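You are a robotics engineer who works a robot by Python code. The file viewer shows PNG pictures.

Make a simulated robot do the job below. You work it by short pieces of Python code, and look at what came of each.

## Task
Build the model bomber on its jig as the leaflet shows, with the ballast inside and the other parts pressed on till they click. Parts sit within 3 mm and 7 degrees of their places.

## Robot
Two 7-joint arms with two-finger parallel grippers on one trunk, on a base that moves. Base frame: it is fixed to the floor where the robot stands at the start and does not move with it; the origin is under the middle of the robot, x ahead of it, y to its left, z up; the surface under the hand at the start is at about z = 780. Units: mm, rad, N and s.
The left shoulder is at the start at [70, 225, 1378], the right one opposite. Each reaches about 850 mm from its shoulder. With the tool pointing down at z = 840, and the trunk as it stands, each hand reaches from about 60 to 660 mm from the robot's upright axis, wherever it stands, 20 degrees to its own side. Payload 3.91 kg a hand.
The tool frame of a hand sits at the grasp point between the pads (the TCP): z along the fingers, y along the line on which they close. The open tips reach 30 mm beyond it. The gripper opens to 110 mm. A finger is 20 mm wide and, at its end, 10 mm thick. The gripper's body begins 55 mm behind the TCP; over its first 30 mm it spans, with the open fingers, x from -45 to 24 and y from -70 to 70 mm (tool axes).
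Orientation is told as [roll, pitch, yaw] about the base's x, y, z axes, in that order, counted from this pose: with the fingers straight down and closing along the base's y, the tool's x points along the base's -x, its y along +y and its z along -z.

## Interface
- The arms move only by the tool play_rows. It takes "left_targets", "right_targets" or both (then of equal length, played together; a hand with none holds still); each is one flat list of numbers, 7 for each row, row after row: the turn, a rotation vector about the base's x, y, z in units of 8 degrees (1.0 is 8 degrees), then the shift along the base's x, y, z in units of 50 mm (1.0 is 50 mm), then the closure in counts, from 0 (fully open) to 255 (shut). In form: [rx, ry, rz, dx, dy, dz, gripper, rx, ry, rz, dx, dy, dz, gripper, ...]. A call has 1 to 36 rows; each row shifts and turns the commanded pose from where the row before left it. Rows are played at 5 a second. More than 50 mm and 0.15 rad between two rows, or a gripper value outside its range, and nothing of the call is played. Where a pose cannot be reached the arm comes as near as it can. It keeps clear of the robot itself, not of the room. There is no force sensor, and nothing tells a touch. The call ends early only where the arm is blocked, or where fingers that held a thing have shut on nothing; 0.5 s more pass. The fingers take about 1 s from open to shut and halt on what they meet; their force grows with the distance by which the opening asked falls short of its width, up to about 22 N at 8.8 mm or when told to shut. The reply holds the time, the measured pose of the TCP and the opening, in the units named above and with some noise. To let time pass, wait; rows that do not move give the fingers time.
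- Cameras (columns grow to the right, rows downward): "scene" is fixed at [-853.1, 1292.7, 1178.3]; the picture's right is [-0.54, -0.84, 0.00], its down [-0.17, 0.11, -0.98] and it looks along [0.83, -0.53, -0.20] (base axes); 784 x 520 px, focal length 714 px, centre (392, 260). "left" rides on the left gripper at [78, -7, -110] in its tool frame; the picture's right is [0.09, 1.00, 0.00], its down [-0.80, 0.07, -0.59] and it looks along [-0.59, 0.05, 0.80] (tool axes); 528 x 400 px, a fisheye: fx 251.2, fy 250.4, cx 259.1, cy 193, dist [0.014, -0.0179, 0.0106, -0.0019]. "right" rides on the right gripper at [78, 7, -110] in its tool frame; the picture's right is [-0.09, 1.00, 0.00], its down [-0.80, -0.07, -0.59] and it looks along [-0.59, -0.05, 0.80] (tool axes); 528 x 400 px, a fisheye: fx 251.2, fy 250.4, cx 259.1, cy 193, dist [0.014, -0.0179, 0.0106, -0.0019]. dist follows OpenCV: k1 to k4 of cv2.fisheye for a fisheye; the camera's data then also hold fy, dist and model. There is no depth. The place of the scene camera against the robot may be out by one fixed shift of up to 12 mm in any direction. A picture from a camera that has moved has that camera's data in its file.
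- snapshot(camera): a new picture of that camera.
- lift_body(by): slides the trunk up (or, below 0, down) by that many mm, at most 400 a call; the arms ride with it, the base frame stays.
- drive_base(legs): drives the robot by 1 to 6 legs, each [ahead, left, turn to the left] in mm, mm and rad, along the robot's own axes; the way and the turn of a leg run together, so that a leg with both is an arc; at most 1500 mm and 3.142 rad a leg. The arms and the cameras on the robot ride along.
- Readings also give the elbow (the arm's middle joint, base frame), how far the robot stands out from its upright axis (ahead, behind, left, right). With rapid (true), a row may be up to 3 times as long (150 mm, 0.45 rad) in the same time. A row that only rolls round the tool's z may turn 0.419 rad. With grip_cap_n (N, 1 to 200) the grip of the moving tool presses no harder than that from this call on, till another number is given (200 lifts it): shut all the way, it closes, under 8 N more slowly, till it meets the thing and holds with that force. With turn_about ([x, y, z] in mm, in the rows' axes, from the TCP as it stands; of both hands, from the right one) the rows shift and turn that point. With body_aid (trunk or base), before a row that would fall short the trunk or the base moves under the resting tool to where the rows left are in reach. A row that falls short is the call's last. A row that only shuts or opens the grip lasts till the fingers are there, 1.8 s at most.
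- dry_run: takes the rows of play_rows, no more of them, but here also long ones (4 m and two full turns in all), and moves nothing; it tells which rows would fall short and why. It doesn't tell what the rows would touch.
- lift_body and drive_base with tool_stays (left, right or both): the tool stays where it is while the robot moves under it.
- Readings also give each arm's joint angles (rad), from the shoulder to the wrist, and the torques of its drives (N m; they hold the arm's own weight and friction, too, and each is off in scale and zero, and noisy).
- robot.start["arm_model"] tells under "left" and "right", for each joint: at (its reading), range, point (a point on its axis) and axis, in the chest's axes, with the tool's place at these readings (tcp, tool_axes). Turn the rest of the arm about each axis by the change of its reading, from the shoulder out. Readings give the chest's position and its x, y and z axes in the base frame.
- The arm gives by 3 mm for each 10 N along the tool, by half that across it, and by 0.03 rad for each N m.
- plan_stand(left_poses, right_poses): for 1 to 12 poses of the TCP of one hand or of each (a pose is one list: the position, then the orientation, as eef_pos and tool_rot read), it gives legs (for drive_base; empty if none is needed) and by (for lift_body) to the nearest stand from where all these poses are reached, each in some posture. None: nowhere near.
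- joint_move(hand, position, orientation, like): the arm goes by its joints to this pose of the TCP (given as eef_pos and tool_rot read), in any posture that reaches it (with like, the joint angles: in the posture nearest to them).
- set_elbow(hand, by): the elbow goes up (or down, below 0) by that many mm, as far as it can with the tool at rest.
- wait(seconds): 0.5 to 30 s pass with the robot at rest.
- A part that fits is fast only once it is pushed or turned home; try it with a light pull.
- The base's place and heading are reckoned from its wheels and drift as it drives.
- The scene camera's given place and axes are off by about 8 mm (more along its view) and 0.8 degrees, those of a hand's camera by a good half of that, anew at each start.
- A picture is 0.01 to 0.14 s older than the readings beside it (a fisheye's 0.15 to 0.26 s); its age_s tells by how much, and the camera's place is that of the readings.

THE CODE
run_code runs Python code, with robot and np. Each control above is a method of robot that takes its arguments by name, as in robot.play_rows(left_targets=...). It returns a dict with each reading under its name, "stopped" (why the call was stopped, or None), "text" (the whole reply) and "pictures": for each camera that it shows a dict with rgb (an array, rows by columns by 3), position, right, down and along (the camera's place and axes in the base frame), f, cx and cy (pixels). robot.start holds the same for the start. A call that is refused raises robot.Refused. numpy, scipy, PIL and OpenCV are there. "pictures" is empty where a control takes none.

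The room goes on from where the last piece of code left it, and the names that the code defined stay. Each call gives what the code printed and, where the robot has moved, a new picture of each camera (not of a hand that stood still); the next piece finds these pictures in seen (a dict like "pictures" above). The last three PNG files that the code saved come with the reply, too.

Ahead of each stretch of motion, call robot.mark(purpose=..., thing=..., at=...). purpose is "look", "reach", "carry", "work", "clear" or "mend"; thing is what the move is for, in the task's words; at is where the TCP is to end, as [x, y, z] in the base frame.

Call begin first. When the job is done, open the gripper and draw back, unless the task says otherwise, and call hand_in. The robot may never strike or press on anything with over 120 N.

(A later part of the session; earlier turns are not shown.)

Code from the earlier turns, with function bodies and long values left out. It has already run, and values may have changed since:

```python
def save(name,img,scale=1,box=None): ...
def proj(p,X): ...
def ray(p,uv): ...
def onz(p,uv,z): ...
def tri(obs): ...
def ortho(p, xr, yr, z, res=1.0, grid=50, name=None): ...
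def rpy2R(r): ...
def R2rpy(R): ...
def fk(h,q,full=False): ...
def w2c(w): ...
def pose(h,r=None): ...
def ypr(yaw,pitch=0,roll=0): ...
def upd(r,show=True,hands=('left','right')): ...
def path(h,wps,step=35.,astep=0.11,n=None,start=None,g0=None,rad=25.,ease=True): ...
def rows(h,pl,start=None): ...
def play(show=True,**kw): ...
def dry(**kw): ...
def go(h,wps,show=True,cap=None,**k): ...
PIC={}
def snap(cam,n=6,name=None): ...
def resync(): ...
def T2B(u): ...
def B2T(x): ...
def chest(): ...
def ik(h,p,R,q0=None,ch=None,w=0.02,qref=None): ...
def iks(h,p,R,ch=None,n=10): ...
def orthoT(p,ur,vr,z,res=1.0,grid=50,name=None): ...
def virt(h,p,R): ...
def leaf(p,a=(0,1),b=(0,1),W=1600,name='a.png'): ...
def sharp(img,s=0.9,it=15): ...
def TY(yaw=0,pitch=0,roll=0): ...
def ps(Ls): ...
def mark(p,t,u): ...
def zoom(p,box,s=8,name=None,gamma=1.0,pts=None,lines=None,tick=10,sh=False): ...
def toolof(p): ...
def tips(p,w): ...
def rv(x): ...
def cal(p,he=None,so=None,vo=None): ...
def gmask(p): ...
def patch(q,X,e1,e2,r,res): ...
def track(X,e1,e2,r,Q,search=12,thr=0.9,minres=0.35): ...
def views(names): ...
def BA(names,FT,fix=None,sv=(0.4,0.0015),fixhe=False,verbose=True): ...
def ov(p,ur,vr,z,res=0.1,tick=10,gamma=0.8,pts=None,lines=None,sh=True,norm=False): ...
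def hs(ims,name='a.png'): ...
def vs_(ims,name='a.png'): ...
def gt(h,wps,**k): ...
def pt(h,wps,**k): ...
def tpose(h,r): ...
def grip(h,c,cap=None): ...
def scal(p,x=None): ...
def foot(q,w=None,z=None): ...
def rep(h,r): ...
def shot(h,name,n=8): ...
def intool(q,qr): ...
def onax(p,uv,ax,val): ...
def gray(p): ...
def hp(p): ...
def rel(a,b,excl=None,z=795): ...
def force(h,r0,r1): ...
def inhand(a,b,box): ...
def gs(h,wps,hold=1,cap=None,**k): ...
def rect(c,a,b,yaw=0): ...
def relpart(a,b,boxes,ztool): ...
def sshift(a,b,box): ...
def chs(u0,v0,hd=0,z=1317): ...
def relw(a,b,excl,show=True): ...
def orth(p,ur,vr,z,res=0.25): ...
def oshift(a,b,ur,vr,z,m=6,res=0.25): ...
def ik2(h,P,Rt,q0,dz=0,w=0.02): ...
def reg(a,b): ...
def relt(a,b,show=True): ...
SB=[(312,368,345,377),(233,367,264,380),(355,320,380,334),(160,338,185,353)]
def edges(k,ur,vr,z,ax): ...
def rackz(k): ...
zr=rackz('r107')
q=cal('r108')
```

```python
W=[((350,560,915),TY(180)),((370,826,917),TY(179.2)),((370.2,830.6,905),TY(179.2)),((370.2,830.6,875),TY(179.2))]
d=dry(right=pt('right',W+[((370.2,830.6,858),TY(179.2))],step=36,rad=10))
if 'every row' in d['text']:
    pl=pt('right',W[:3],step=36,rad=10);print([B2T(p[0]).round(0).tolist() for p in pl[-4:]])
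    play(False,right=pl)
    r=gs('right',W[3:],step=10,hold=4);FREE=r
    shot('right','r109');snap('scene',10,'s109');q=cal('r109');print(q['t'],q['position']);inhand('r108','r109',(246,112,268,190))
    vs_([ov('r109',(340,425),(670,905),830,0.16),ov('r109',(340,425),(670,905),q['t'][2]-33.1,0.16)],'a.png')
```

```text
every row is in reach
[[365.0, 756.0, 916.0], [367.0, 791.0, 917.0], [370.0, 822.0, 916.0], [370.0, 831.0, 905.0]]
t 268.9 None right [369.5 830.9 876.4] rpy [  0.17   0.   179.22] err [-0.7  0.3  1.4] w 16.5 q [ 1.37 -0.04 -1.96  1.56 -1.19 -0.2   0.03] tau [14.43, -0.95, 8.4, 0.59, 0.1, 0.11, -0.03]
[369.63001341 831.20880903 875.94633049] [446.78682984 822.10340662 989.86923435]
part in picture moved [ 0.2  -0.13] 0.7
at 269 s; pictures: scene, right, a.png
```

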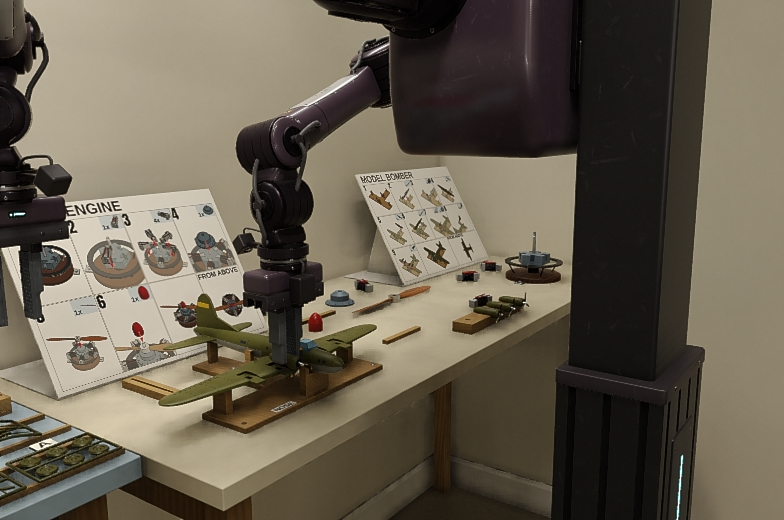

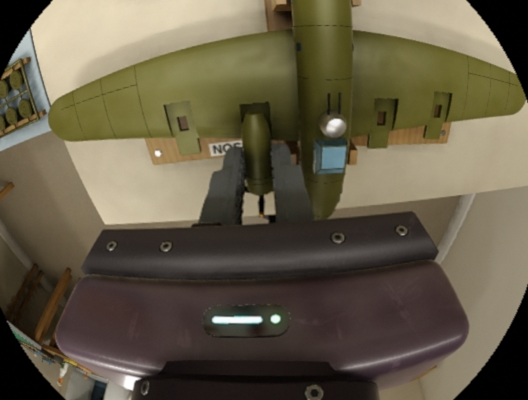

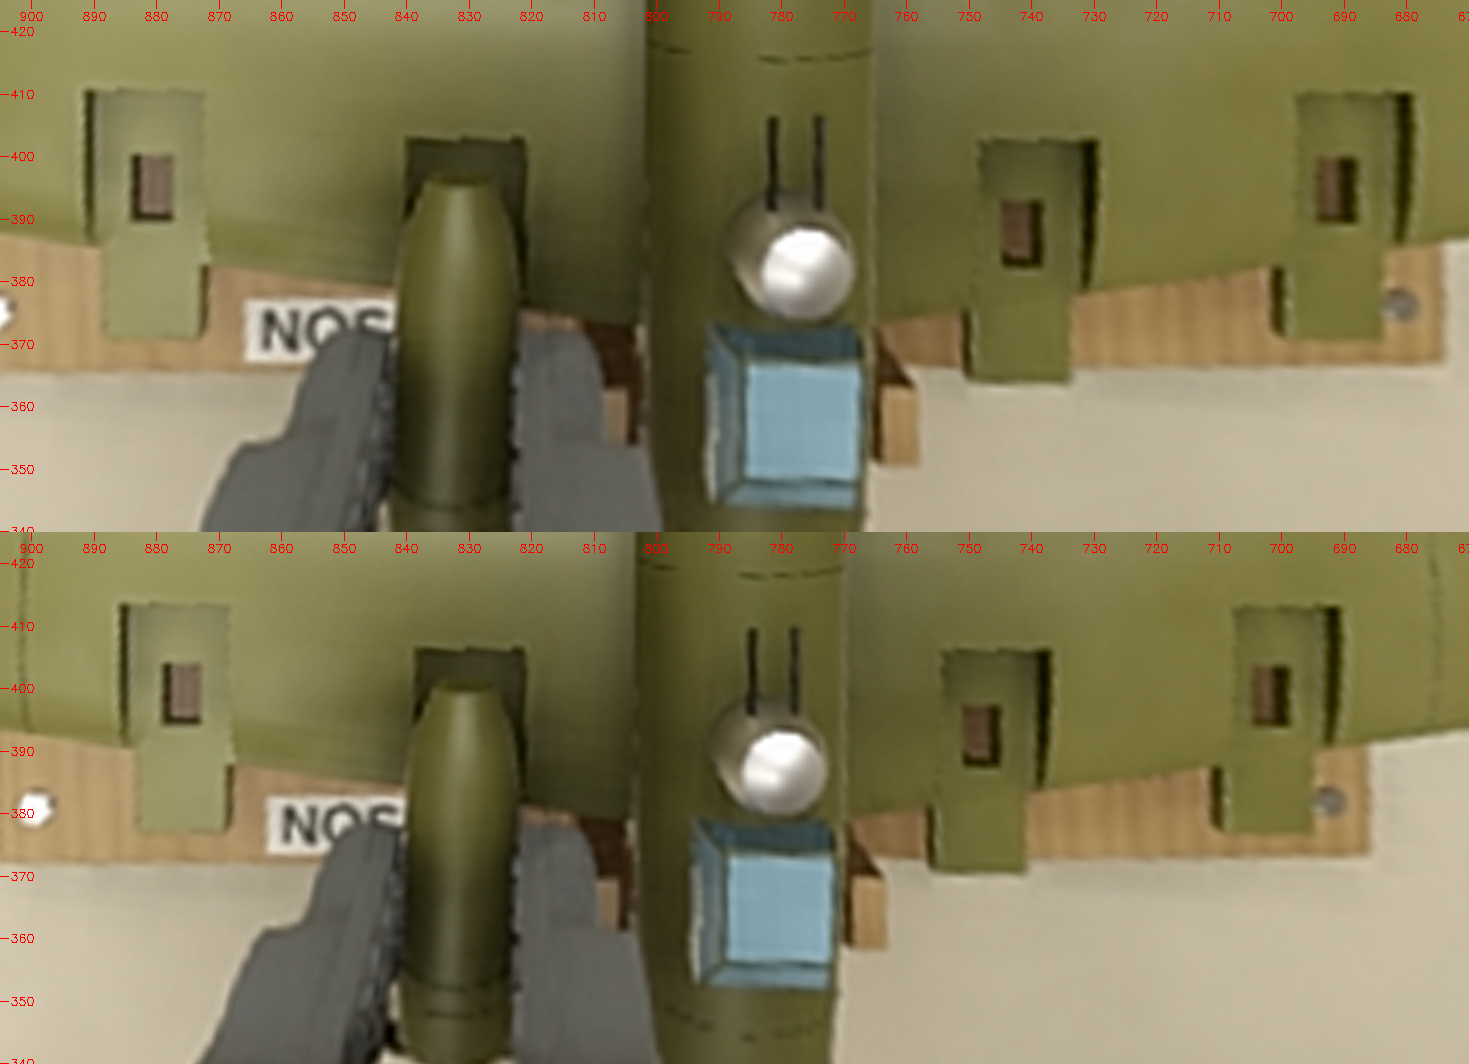

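```python
HOLE=dict(ol=(395.0,880.7),il=(387.8,830.6),ir=(387.6,741.5),orr=(394.7,691.4))
PEG=np.array([16.25,0.0,33.1])
def perr(k,tgt,use,ref='r109'):
    q=cal(k);D=[];X=[]
    for n in use:
        u,v=HOLE[n];s=oshift(ref,k,(u-10,u+10),(v-7,v+7),830);D.append(s);X.append((u,v))
    D=np.array(D);X=np.array(X);t=np.array(HOLE[tgt]);c=X-t
    A=np.r_[np.c_[np.ones(len(c)),np.zeros(len(c)),-c[:,1],c[:,0]],np.c_[np.zeros(len(c)),np.ones(len(c)),c[:,0],c[:,1]],[[0,0,30,0],[0,0,0,30]]]
    x=np.linalg.lstsq(A,np.r_[D[:,0],D[:,1],0,0],rcond=None)[0]
    cp=q['position'];zf=cp[2]-(cp[2]-830)/(1+x[3]);h=cp[:2]+(t+x[:2]-cp[:2])/(1+x[3])
    p=q['t']+q['R']@PEG
    print(k,'hole minus peg',(h-p[:2]).round(2),'underside over floor',round(p[2]-zf,2),'turn',np.degrees(x[2]).round(2),'fit',D[:,2]);return h-p[:2]
NX=[(230,95,285,230)]
r=gs('right',[((372.0,830.1,868.8),TY(179.9))],step=4,hold=3);FREE=r
shot('right','r110');q=cal('r110');perr('r110','il',('ol','ir','orr'));relw('r109','r110',NX)
hs([ov('r110',(350,420),(805,855),z,0.1,tick=5) for z in (834,q['t'][2]-33.1)],'a.png')
```

```text
t 270.2 None right [372.  832.3 869.1] rpy [  0.23   0.   179.68] err [0.  2.2 0.3] w 16.5 q [ 1.36 -0.04 -1.97  1.54 -1.18 -0.2   0.01] tau [14.21, -1.07, 8.45, 0.86, 0.1, 0.09, -0.04]
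r110 hole minus peg [-0.1  -0.19] underside over floor 5.79 turn -0.0 fit [0.99 0.94 0.97]
tips against model [ 2.02 -0.24 -6.99] [-0.03  0.15  0.5 ] n 25 res 0.1
at 270 s; pictures: scene, right, a.png
```

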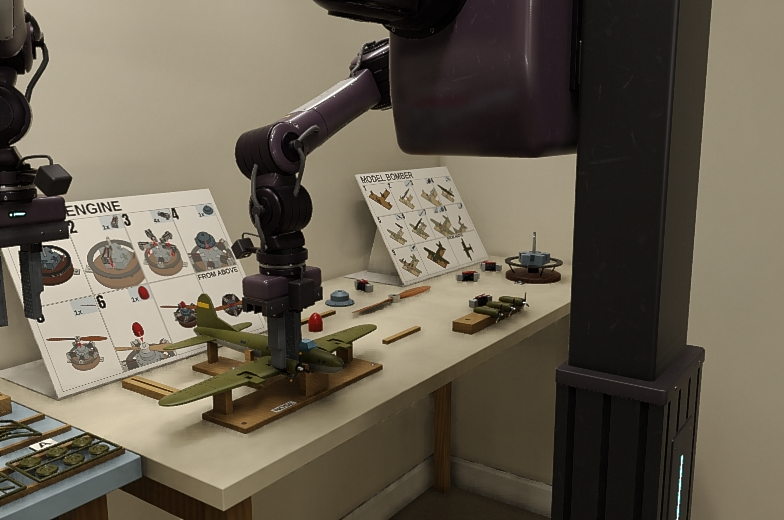

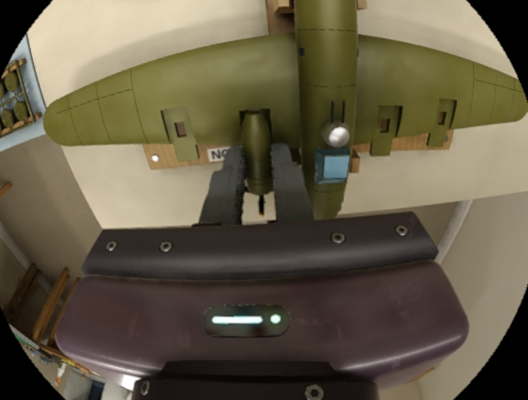

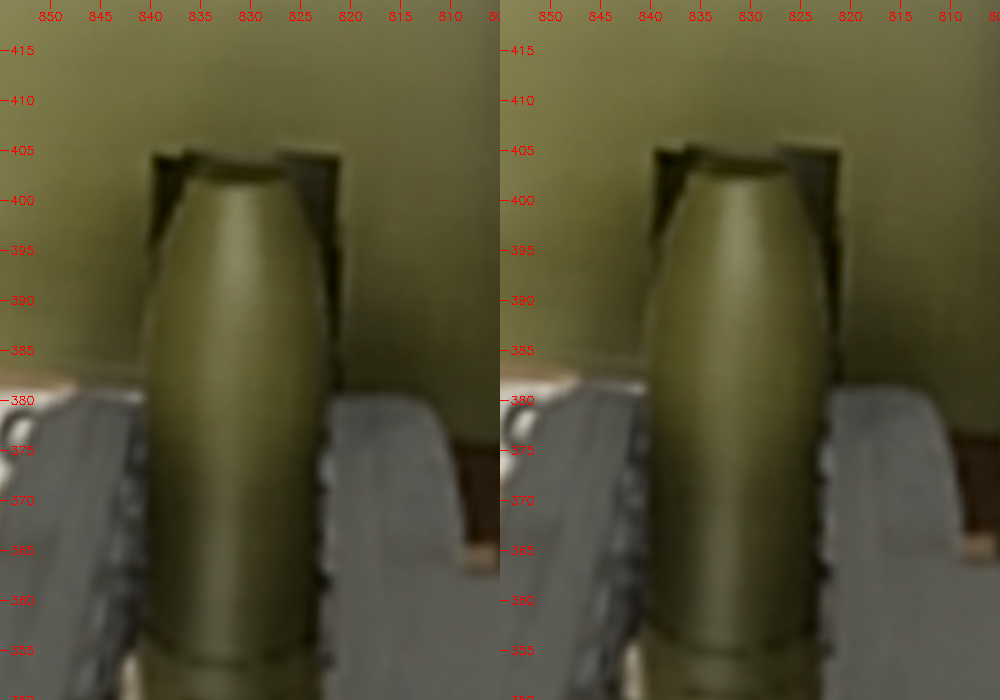

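```python
NB=(250,196,270,220)
for i,z in enumerate((866,863.3)):
    r=gs('right',[((372.0,829.9,z),TY(179.9))],step=3,hold=2)
    f=force('right',FREE,r);print(f);k='r111%d'%i;shot('right',k);perr(k,'il',('ol','ir','orr'));inhand('r110',k,NB)
    if abs(f[2])>4: break
snap('scene',10,'s111');print([sshift('s109','s111',b) for b in SB])
hs([zoom(PIC[n],(225,95,295,225),7) for n in ('r110',k)],'b.png')
```

```text
t 270.9 None right [373.1 831.9 865.5] rpy [  0.23   0.   179.68] err [ 1.1  2.  -0.5] w 16.5 q [ 1.35 -0.04 -1.97  1.53 -1.17 -0.21  0.  ] tau [13.66, -0.94, 8.24, 0.91, 0.2, 0.02, -0.06]
[ 0.   0.4 -1.5]
r1110 hole minus peg [-0.48  0.06] underside over floor 3.08 turn 0.17 fit [0.98 0.94 0.98]
part in picture moved [-0.01  0.06] 1.0
t 271.8 None right [372.6 831.5 863.5] rpy [ -0.11  -0.06 179.96] err [0.6 1.6 0.2] w 16.5 q [ 1.35 -0.04 -1.98  1.52 -1.16 -0.21 -0.  ] tau [13.22, -2.0, 8.23, 0.2, 0.28, 0.04, -0.02]
[ 0.4  1.3 -3.1]
r1111 hole minus peg [-0.54  0.38] underside over floor 1.24 turn 0.34 fit [0.98 0.97 0.98]
part in picture moved [0.07 0.2 ] 0.99
[array([0.01, 0.01]), array([0.16, 0.21]), array([-0.83, -0.15]), array([0.08, 0.11])]
at 272 s; pictures: scene, right, b.png
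```

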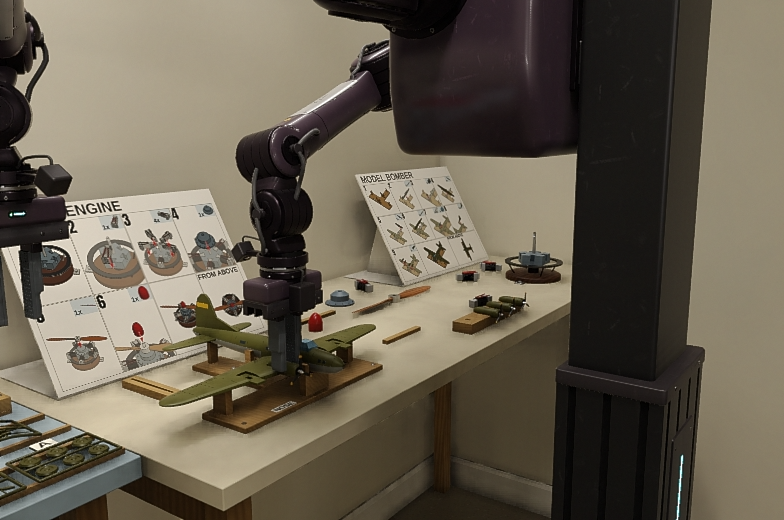

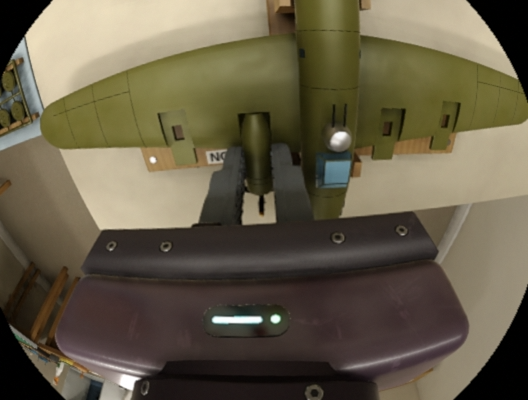

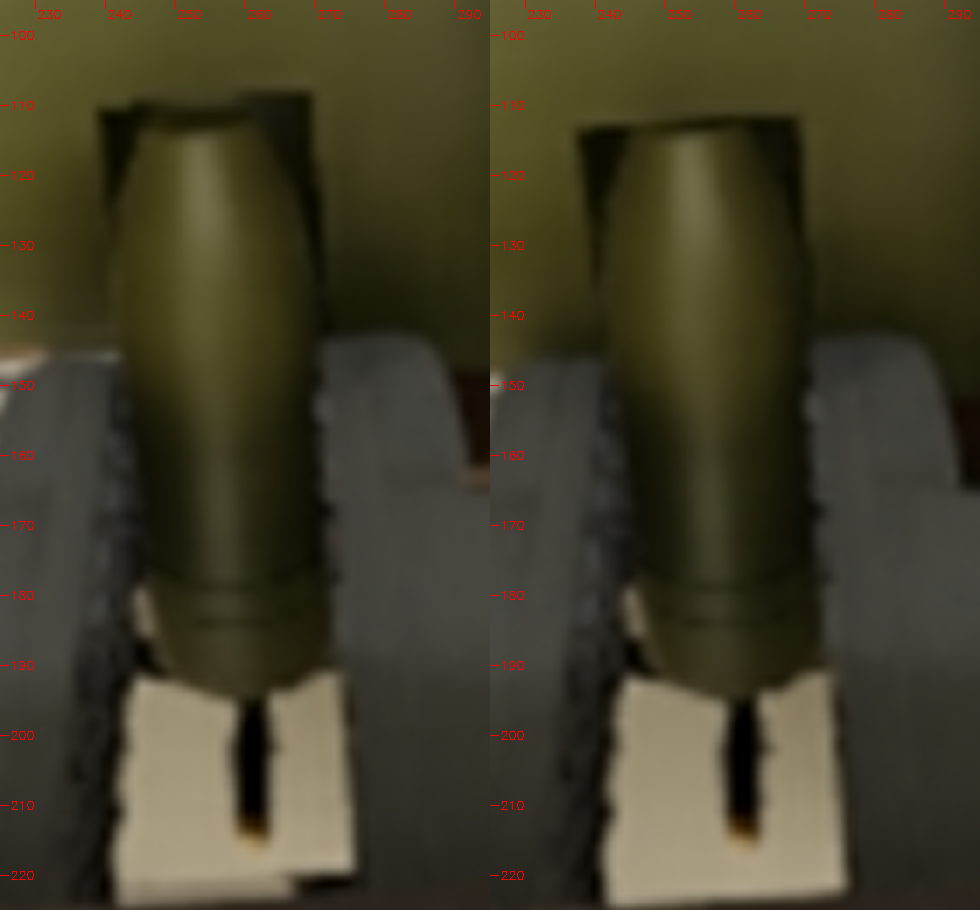

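```python
mark('work','engine nacelle',(372,830,860))
for i,z in enumerate((861.5,859.8)):
    r=gs('right',[((371.7,830.0,z),TY(180))],step=3,hold=2)
    f=force('right',FREE,r);print(f);k='r112%d'%i;shot('right',k);perr(k,'il',('ol','ir','orr'));inhand('r110',k,NB);inhand('r1111',k,(246,118,266,150))
    if abs(f[2])>9: break
snap('scene',10,'s112');print([sshift('s109','s112',b) for b in SB]);KL=k
hs([zoom(PIC[n],(225,95,295,225),7) for n in ('r1111','r1120',k)],'b.png')
```

```text
t 272.5 None right [372.5 831.5 863.4] rpy [  0.06   0.23 179.79] err [0.8 1.5 1.9] w 16.5 q [ 1.35 -0.04 -1.98  1.52 -1.16 -0.21 -0.  ] tau [11.65, -1.74, 6.68, 0.57, 0.29, 0.46, -0.06]
[-1.2  1.  -7.6]
r1120 hole minus peg [-0.53  0.29] underside over floor 1.1 turn 0.32 fit [0.98 0.96 0.98]
part in picture moved [0.06 0.23] 0.99
part in picture moved [0.02 0.02] 1.0
t 273.2 None right [372.5 831.5 863.4] rpy [  0.06   0.23 179.79] err [0.8 1.5 3.6] w 16.5 q [ 1.35 -0.04 -1.98  1.52 -1.16 -0.21 -0.  ] tau [11.14, -1.87, 6.16, 0.59, 0.43, 0.3, -0.05]
[ -1.    1.5 -10. ]
r1121 hole minus peg [-0.53  0.29] underside over floor 1.08 turn 0.32 fit [0.98 0.96 0.97]
part in picture moved [0.06 0.17] 0.99
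part in picture moved [ 0.02 -0.02] 1.0
[array([0.05, 0.01]), array([0.04, 0.18]), array([-0.75, -0.12]), array([0.04, 0.12])]
at 273 s; pictures: scene, b.png
```

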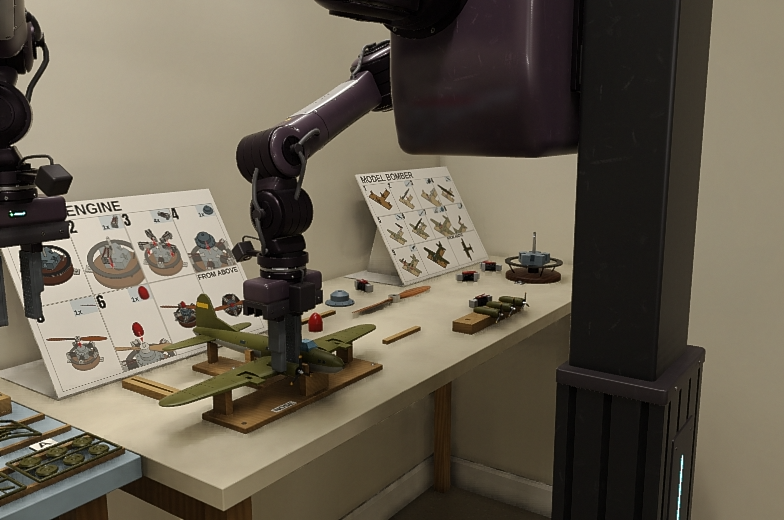

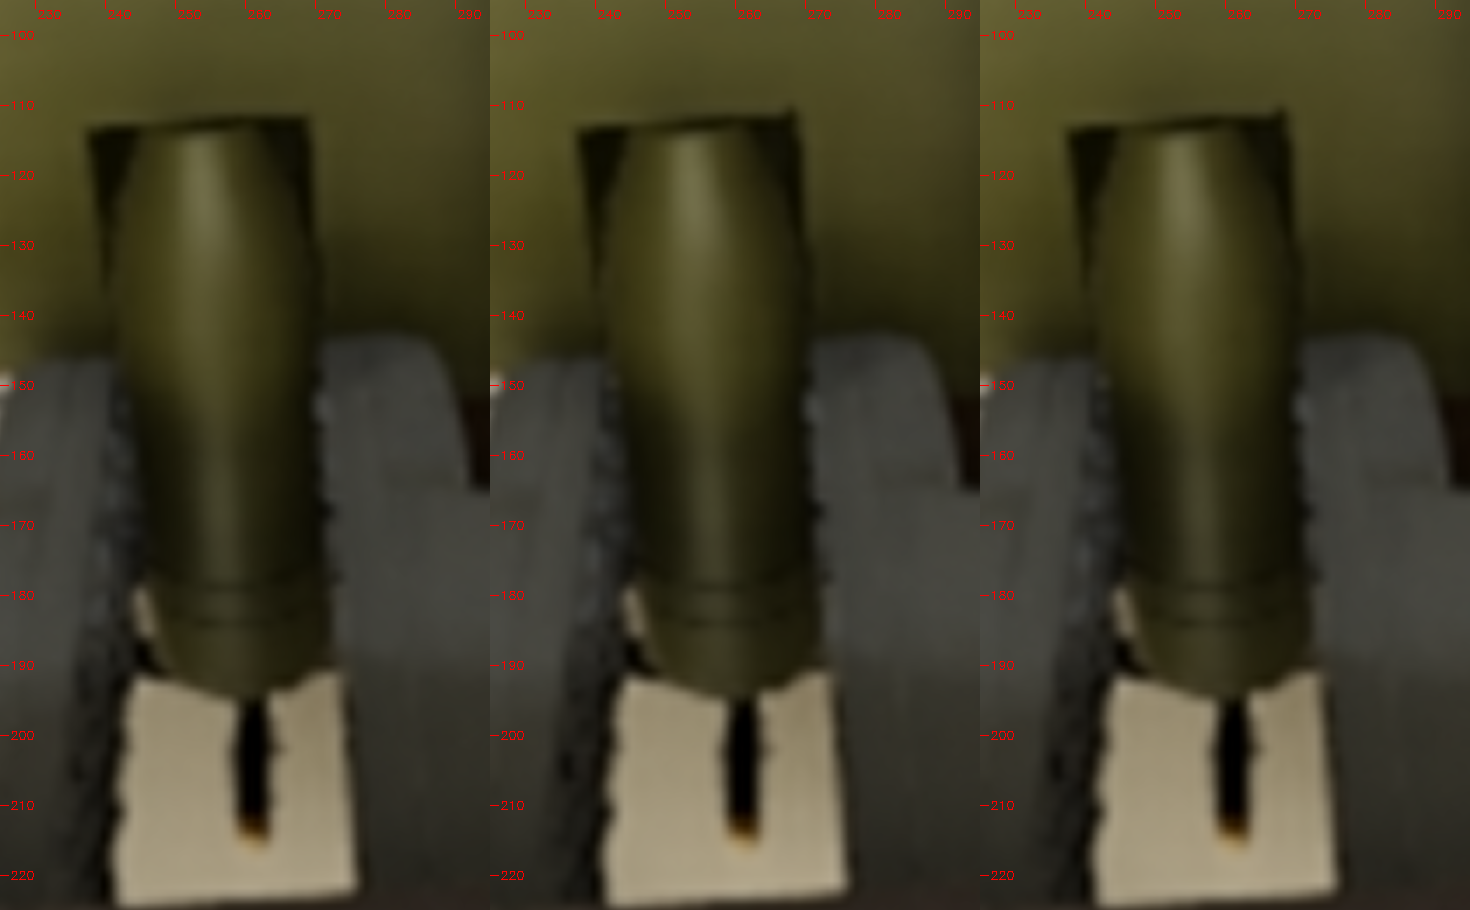

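```python
r=gs('right',[((371.7,830.0,866.6),TY(180))],step=3.5,hold=4)
print(force('right',FREE,r));shot('right','r113');snap('scene',10,'s113')
perr('r113','il',('ol','ir','orr'));relw(KL,'r113',NX);inhand(KL,'r113',NB)
print([sshift('s112','s113',b) for b in SB+[(250,270,300,300)]])
hs([zoom(PIC[n],(250,335,330,395),9,gamma=0.7) for n in ('s112','s113')],'a.png')
```

```text
t 274.9 None right [372.2 831.  866.8] rpy [  -0.11   -0.11 -179.92] err [0.5 1.  0.2] w 16.5 q [ 1.35 -0.03 -1.97  1.54 -1.17 -0.21 -0.  ] tau [14.1, -1.75, 8.87, 1.76, 0.06, 0.53, 0.03]
[-2.1 -0.2  2.5]
r113 hole minus peg [-0.72  0.49] underside over floor 1.48 turn 0.83 fit [0.98 0.95 0.97]
tips against model [-0.    0.07  0.  ] [-0.23  0.25 -0.14] n 22 res 0.07
part in picture moved [0.06 0.07] 1.0
[array([ 1.28, -1.72]), None, array([-0.7 , -0.49]), array([-0.12, -0.29]), array([ 0.14, -1.7 ])]
at 275 s; pictures: scene, a.png
```

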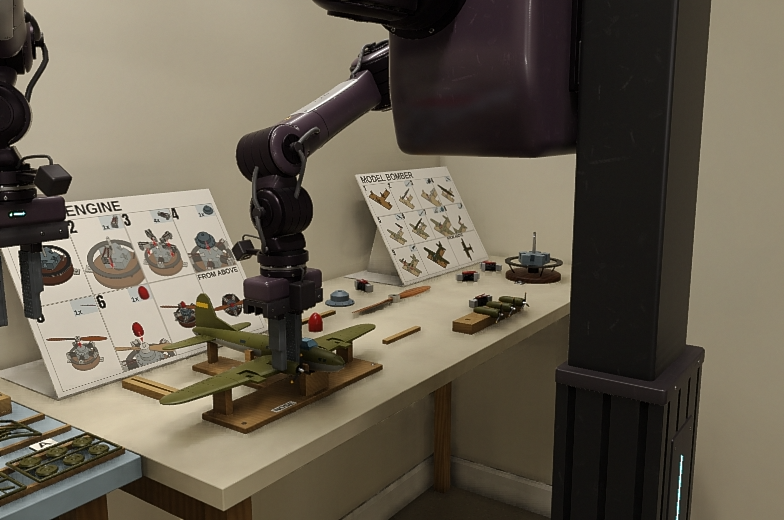

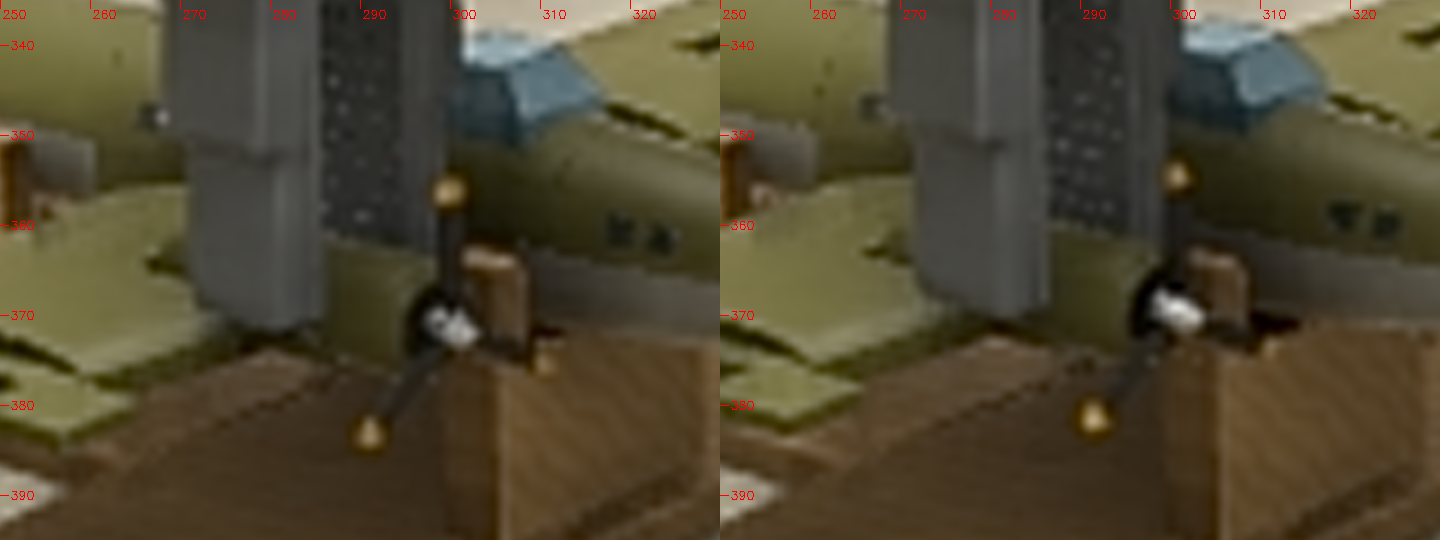

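```python
r=gs('right',[((371.7,830.0,863.4),TY(179.9))],step=3.5,hold=1)
mark('clear','engine nacelle',(372,831,908))
r=grip('right',w2c(20))
r=gs('right',[((372,830.5,880),TY(179.9))],step=8,hold=0)
mark('reach','engine nacelle',(332.5,304,834.5))
W=[((372,830.5,915),TY(180),w2c(26)),((366,740,915),TY(180)),((332.3,302.7,890),TY(180)),((332.3,302.7,862),TY(180))]
pl=pt('right',W,step=38,rad=10);print([B2T(p[0]).round(0).tolist() for p in pl[:3]+pl[-3:]])
r=rep('right',play(False,right=pl+[pl[-1]]*3))
shot('right','r114');snap('scene',10,'s114');q=cal('r114');print(q['t']);print([sshift('s103','s114',b) for b in SB])
hs([ov('r114',(285,380),(270,337),805.5,0.1,lines=foot(q),tick=5),zoom(PIC['s114'],(250,325,330,395),10,gamma=0.7)],'a.png')
```

```text
t 275.4 None right [371.5 831.2 863. ] rpy [  0.11   0.06 179.96] err [-0.2  1.2 -0.4] w 16.5 q [ 1.35 -0.04 -1.98  1.53 -1.17 -0.21 -0.  ] tau [13.19, -1.59, 8.41, 1.06, 0.47, 0.44, -0.09]
t 276.2 None right [371.6 831.9 864.6] rpy [  0.     0.06 179.96] err [-0.1  1.9  1.2] w 19.1 q [ 1.35 -0.04 -1.98  1.53 -1.17 -0.21 -0.  ] tau [12.97, -0.53, 6.97, 0.73, -0.3, 0.42, -0.12]
t 277.5 None right [373.7 831.5 878.8] rpy [  0.11  -0.06 179.96] err [ 1.7  1.  -1.2] w 19.4 q [ 1.37 -0.03 -1.95  1.56 -1.2  -0.2   0.01] tau [14.55, -1.14, 8.57, 1.06, 0.01, 0.05, 0.0]
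[[372.0, 831.0, 897.0], [371.0, 815.0, 915.0], [368.0, 777.0, 915.0], [334.0, 326.0, 891.0], [332.0, 303.0, 879.0], [332.0, 303.0, 862.0]]
t 282.2 None right [334.  304.7 861.4] rpy [   0.     -0.06 -179.92] err [ 1.7  2.  -0.6] w 25.3 q [ 1.49  1.55 -2.17  1.82 -0.91 -0.16 -1.36] tau [5.84, 0.93, 7.09, 0.05, 0.18, 0.13, 0.0]
[333.98174046 304.16281038 860.64243301]
[array([ 0.25, -0.21]), array([0.26, 0.13]), array([-0.92, -0.15]), array([0.08, 0.15])]
at 282 s; pictures: scene, right, a.png
```

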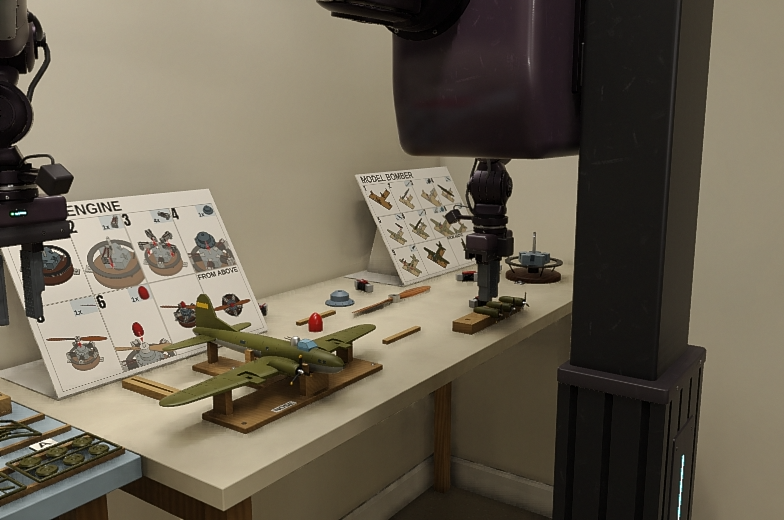

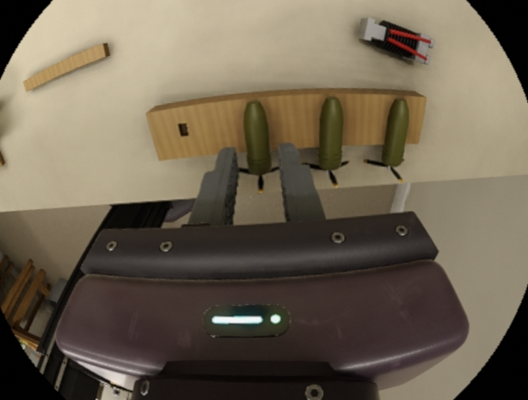

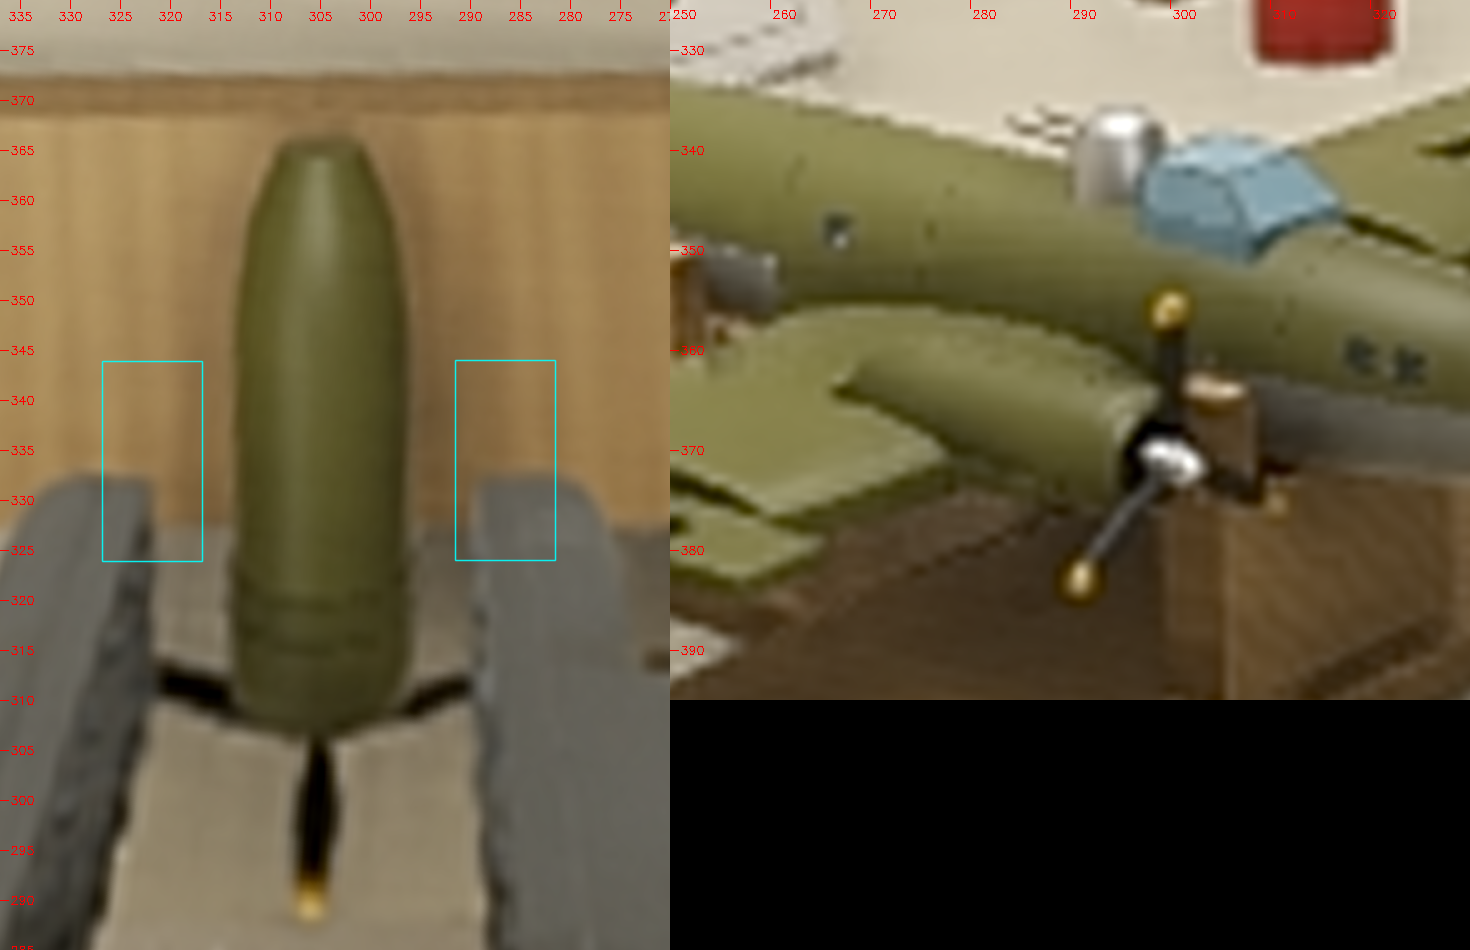

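```python
r=gs('right',[((331.9,303.3,836.0),TY(180),w2c(24))],step=10,hold=3)
shot('right','r115');q=cal('r115');print(q['t'],q['position']);zr=rackz('r115')
hs([ov('r115',(285,380),(270,337),z,0.1,lines=foot(q),tick=5) for z in (zr,zr+4.5)],'a.png')
```

```text
t 283.7 None right [332.2 305.7 834.2] rpy [   0.     -0.06 -179.92] err [ 0.3  2.4 -1.8] w 25.3 q [ 1.43  1.49 -2.2   1.77 -0.81 -0.15 -1.35] tau [7.04, 2.67, 6.89, 0.34, 0.1, 0.12, -0.03]
[332.4769855  305.10045616 834.67075972] [410.07887718 297.03892366 948.36978697]
r115 rack ends 387.8 166.0 top 801.2 tips above rack 3.47 rear edge 367.1
at 284 s; pictures: scene, right, a.png
```

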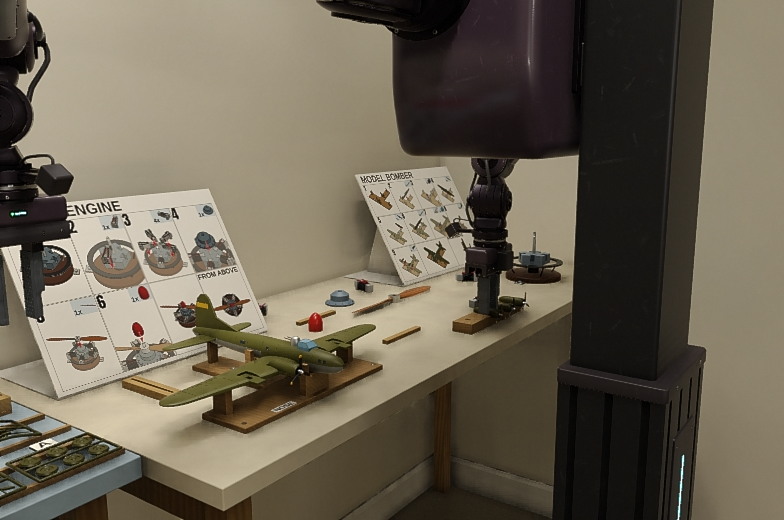

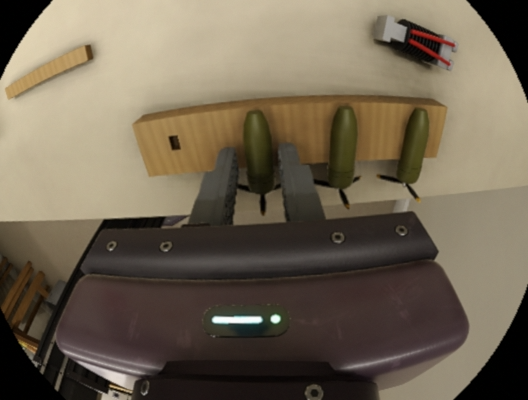

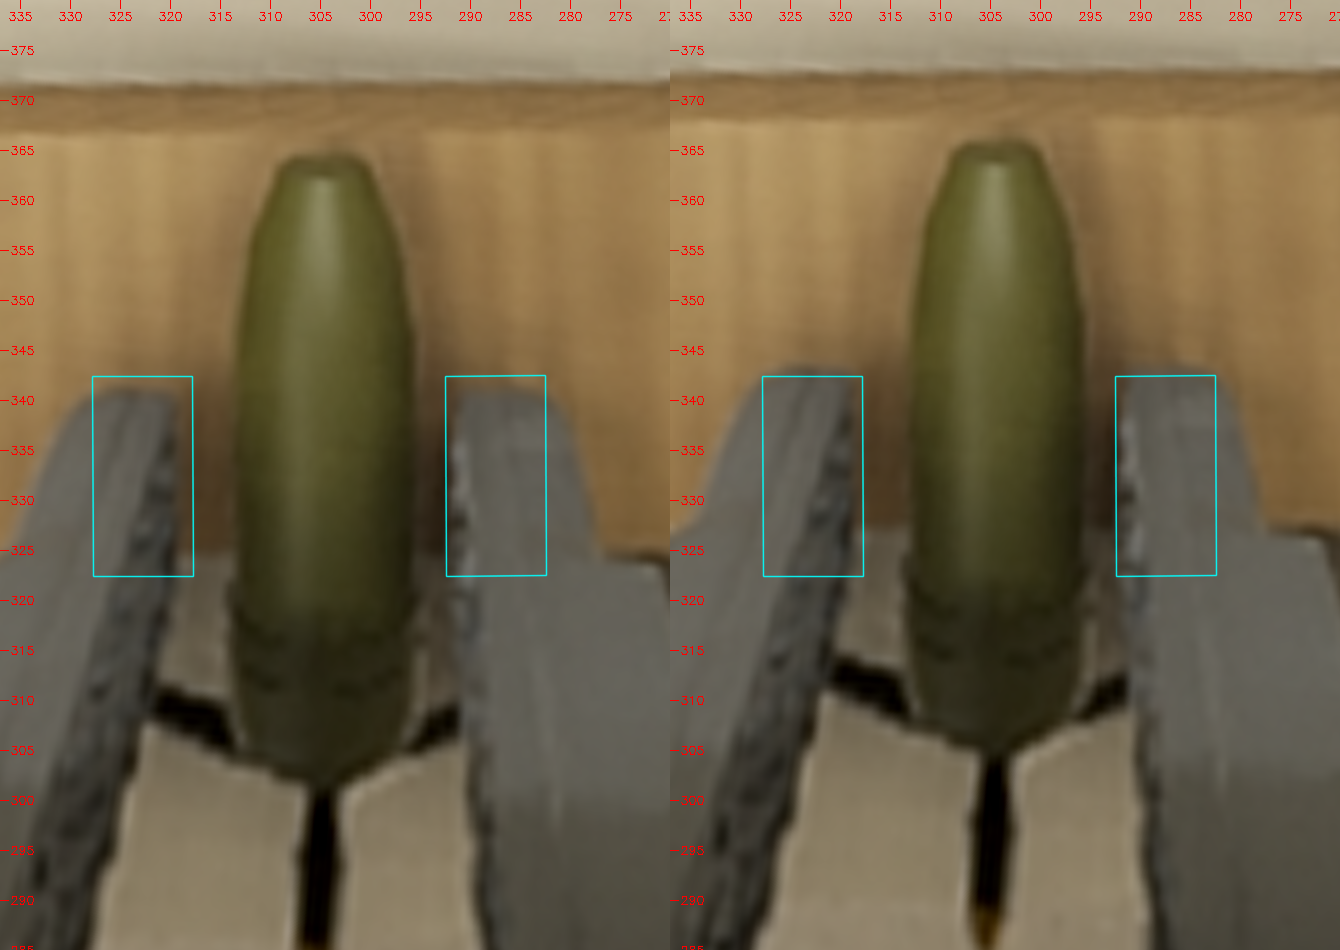

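```python
r=grip('right',255);shot('right','r116');zr=rackz('r116');inhand('r107','r116',(246,112,268,190))
def pegof(k,zr):
    q=cal(k);e=edges(k,(362,369),(270,284),zr,0);return np.array([e-18.3-q['t'][0]-0.4,0,q['t'][2]-zr])
PEG=pegof('r116',zr);print(PEG)
if 15<r['right_gripper_width']<18:
    mark('carry','engine nacelle',(371.5,741.5,864))
    r=gs('right',[((331.9,303.0,850),TY(180))],step=7,hold=0)
    W=[((336,340,885),TY(180)),((371.4,736,895),TY(180)),((371.4,740.7,888),TY(180)),((371.4,740.7,871),TY(180))]
    pl=pt('right',W,step=36,rad=10);print([B2T(p[0]).round(0).tolist() for p in pl[:3]+pl[-4:]])
    r=rep('right',play(False,right=pl+[pl[-1]]*4));FREE=r
    shot('right','r117');snap('scene',10,'s117');q=cal('r117');print(q['t']);perr('r117','ir',('ol','orr'));inhand('r116','r117',NB)
    vs_([ov('r117',(340,425),(670,905),830,0.16),ov('r117',(340,425),(670,905),q['t'][2]-33.1,0.16)],'a.png')
```

```text
t 284.5 None right [332.5 305.6 834.5] rpy [   0.     -0.06 -179.98] err [ 0.6  2.3 -1.5] w 16.4 q [ 1.43  1.49 -2.2   1.77 -0.81 -0.15 -1.35] tau [6.7, 1.31, 6.92, 0.99, 0.28, 0.3, 0.0]
r116 rack ends 387.7 166.0 top 801.14 tips above rack 3.87 rear edge 367.0
part in picture moved [ 0.01 -0.62] 0.97
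[15.53643402  0.         33.87017888]
t 285.6 None right [333.  305.7 849.5] rpy [  -0.11   -0.06 -179.92] err [ 1.1  2.7 -0.5] w 16.4 q [ 1.45  1.53 -2.17  1.8  -0.87 -0.16 -1.36] tau [6.6, 1.78, 7.08, 0.19, 0.06, 0.1, 0.01]
[[333.0, 314.0, 861.0], [336.0, 337.0, 881.0], [339.0, 370.0, 886.0], [366.0, 680.0, 894.0], [370.0, 715.0, 894.0], [371.0, 740.0, 886.0], [371.0, 741.0, 871.0]]
t 290.3 None right [372.  741.9 870.7] rpy [   0.     -0.06 -179.92] err [ 0.6  1.2 -0.3] w 16.4 q [ 1.31  0.29 -1.9   1.77 -1.22 -0.32 -0.11] tau [14.37, -0.52, 8.15, 1.57, 0.1, 0.13, -0.05]
[372.07593293 741.02937168 870.38240909]
r117 hole minus peg [0.63 0.59] underside over floor 7.2 turn 0.44 fit [0.82 0.68]
part in picture moved [ 0.2 -0.7] 0.9
at 290 s; pictures: scene, right, a.png
```

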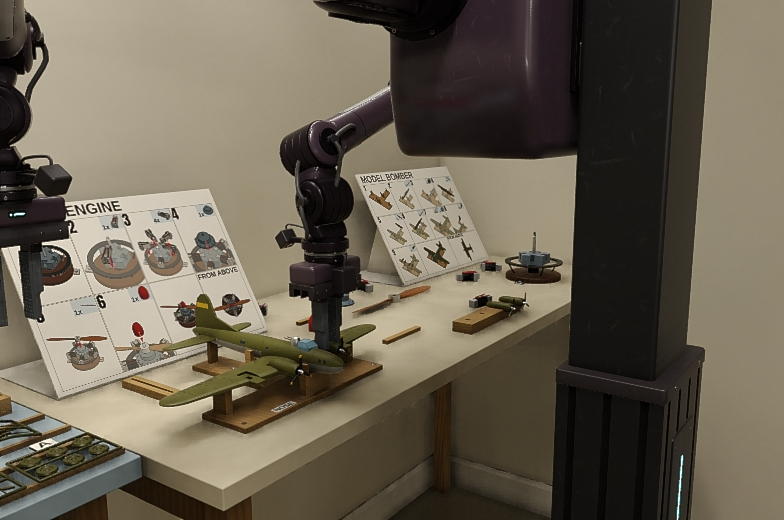

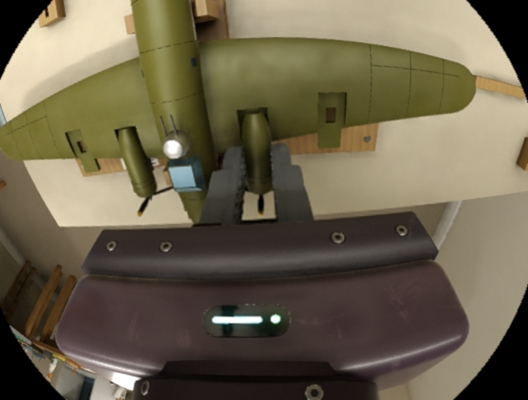

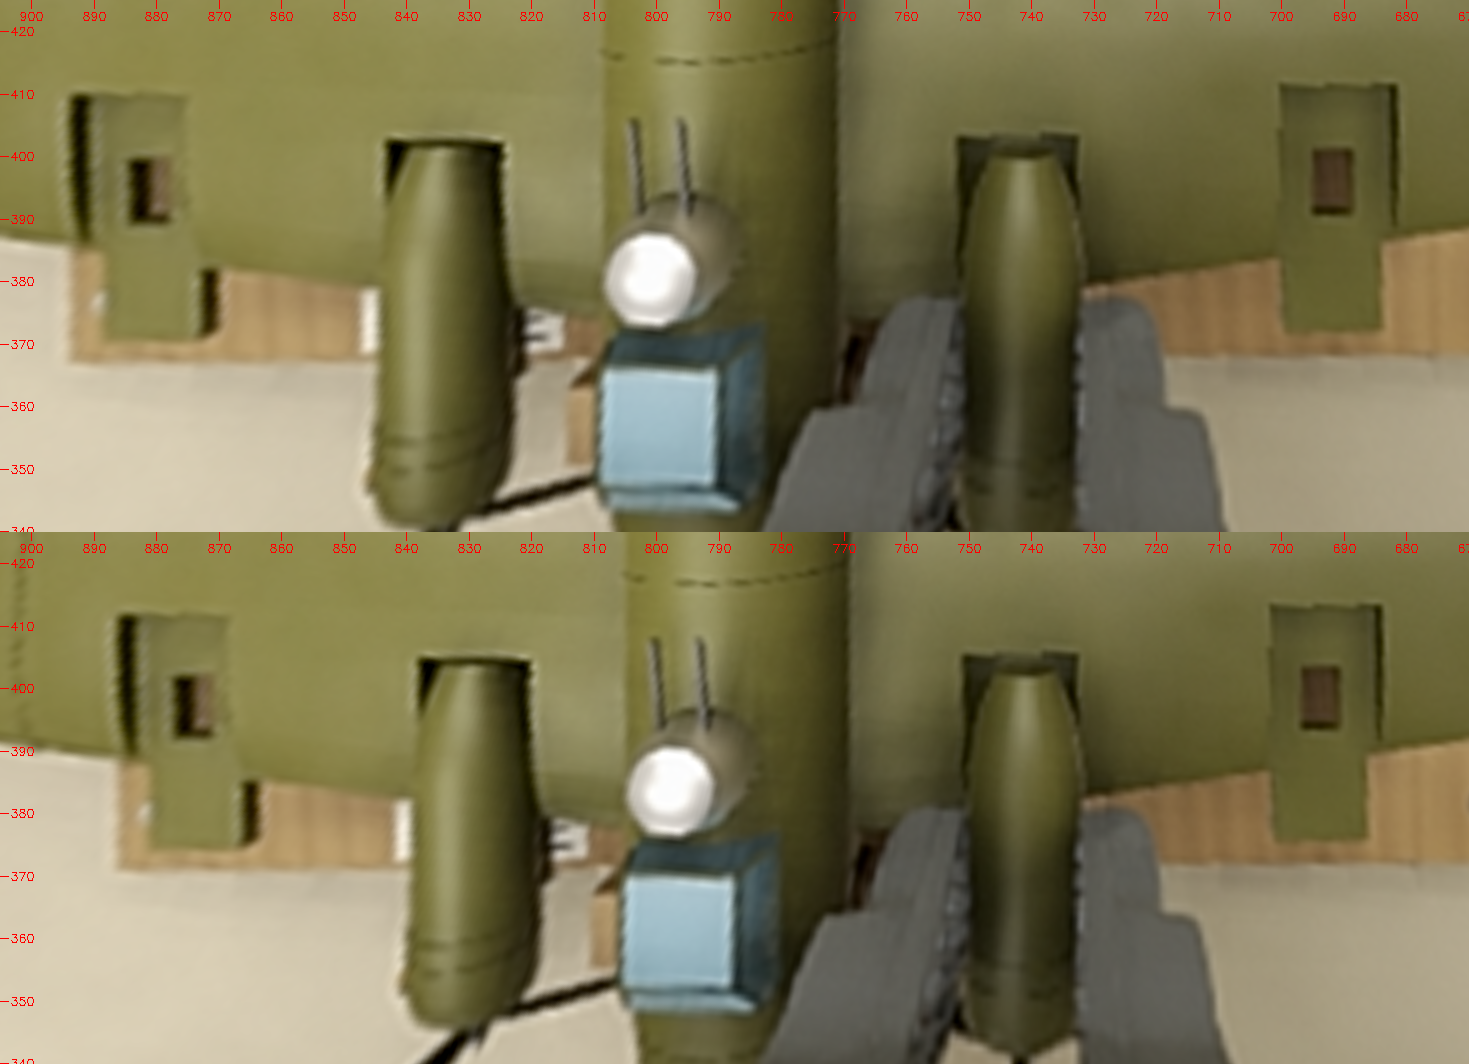

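```python
HOLE=dict(ol=(394.4,881.0),ir=(388.6,741.9),orr=(396.0,691.8));PEG=np.array([15.7,-0.3,33.9])
for i,z in enumerate((869.3,866.5,864.2)):
    r=gs('right',[((372.1,741.1,z),TY(180.4))],step=3,hold=2)
    f=force('right',FREE,r);print(f);k='r118%d'%i;shot('right',k);e=perr(k,'ir',('ol','orr'),'r117');relw('r117',k,NX);inhand('r117',k,NB)
    if abs(f[2])>4 or abs(e).max()>0.7: break
hs([zoom(PIC[n],(225,95,295,225),7) for n in ('r117',k)],'b.png')
```

```text
t 291.0 None right [374.2 742.7 869.6] rpy [   0.17   -0.17 -179.46] err [2.1 1.6 0.3] w 16.4 q [ 1.31  0.28 -1.91  1.76 -1.21 -0.32 -0.12] tau [13.68, 0.05, 7.98, 1.49, 0.14, 0.06, -0.06]
[ 0.2  0.1 -1.5]
r1180 hole minus peg [-0.17 -0.29] underside over floor 5.09 turn 0.1 fit [0.99 0.95]
tips against model [ 1.09  0.62 -1.39] [-0.01  0.22  0.34] n 23 res 0.06
part in picture moved [0.01 1.25] 0.98
t 291.7 None right [372.8 743.3 865.6] rpy [   0.17   -0.17 -179.46] err [ 0.7  2.2 -0.9] w 16.4 q [ 1.31  0.28 -1.91  1.75 -1.21 -0.32 -0.13] tau [14.14, -0.39, 8.22, 1.72, 0.15, 0.06, 0.0]
[-0.   0.2 -0.2]
r1181 hole minus peg [-0.06 -0.89] underside over floor 1.94 turn 0.29 fit [0.98 0.87]
tips against model [ 1.03  1.33 -4.31] [-0.11  0.16  0.17] n 23 res 0.11
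part in picture moved [0.03 0.8 ] 0.91
at 292 s; pictures: scene, right, b.png
```

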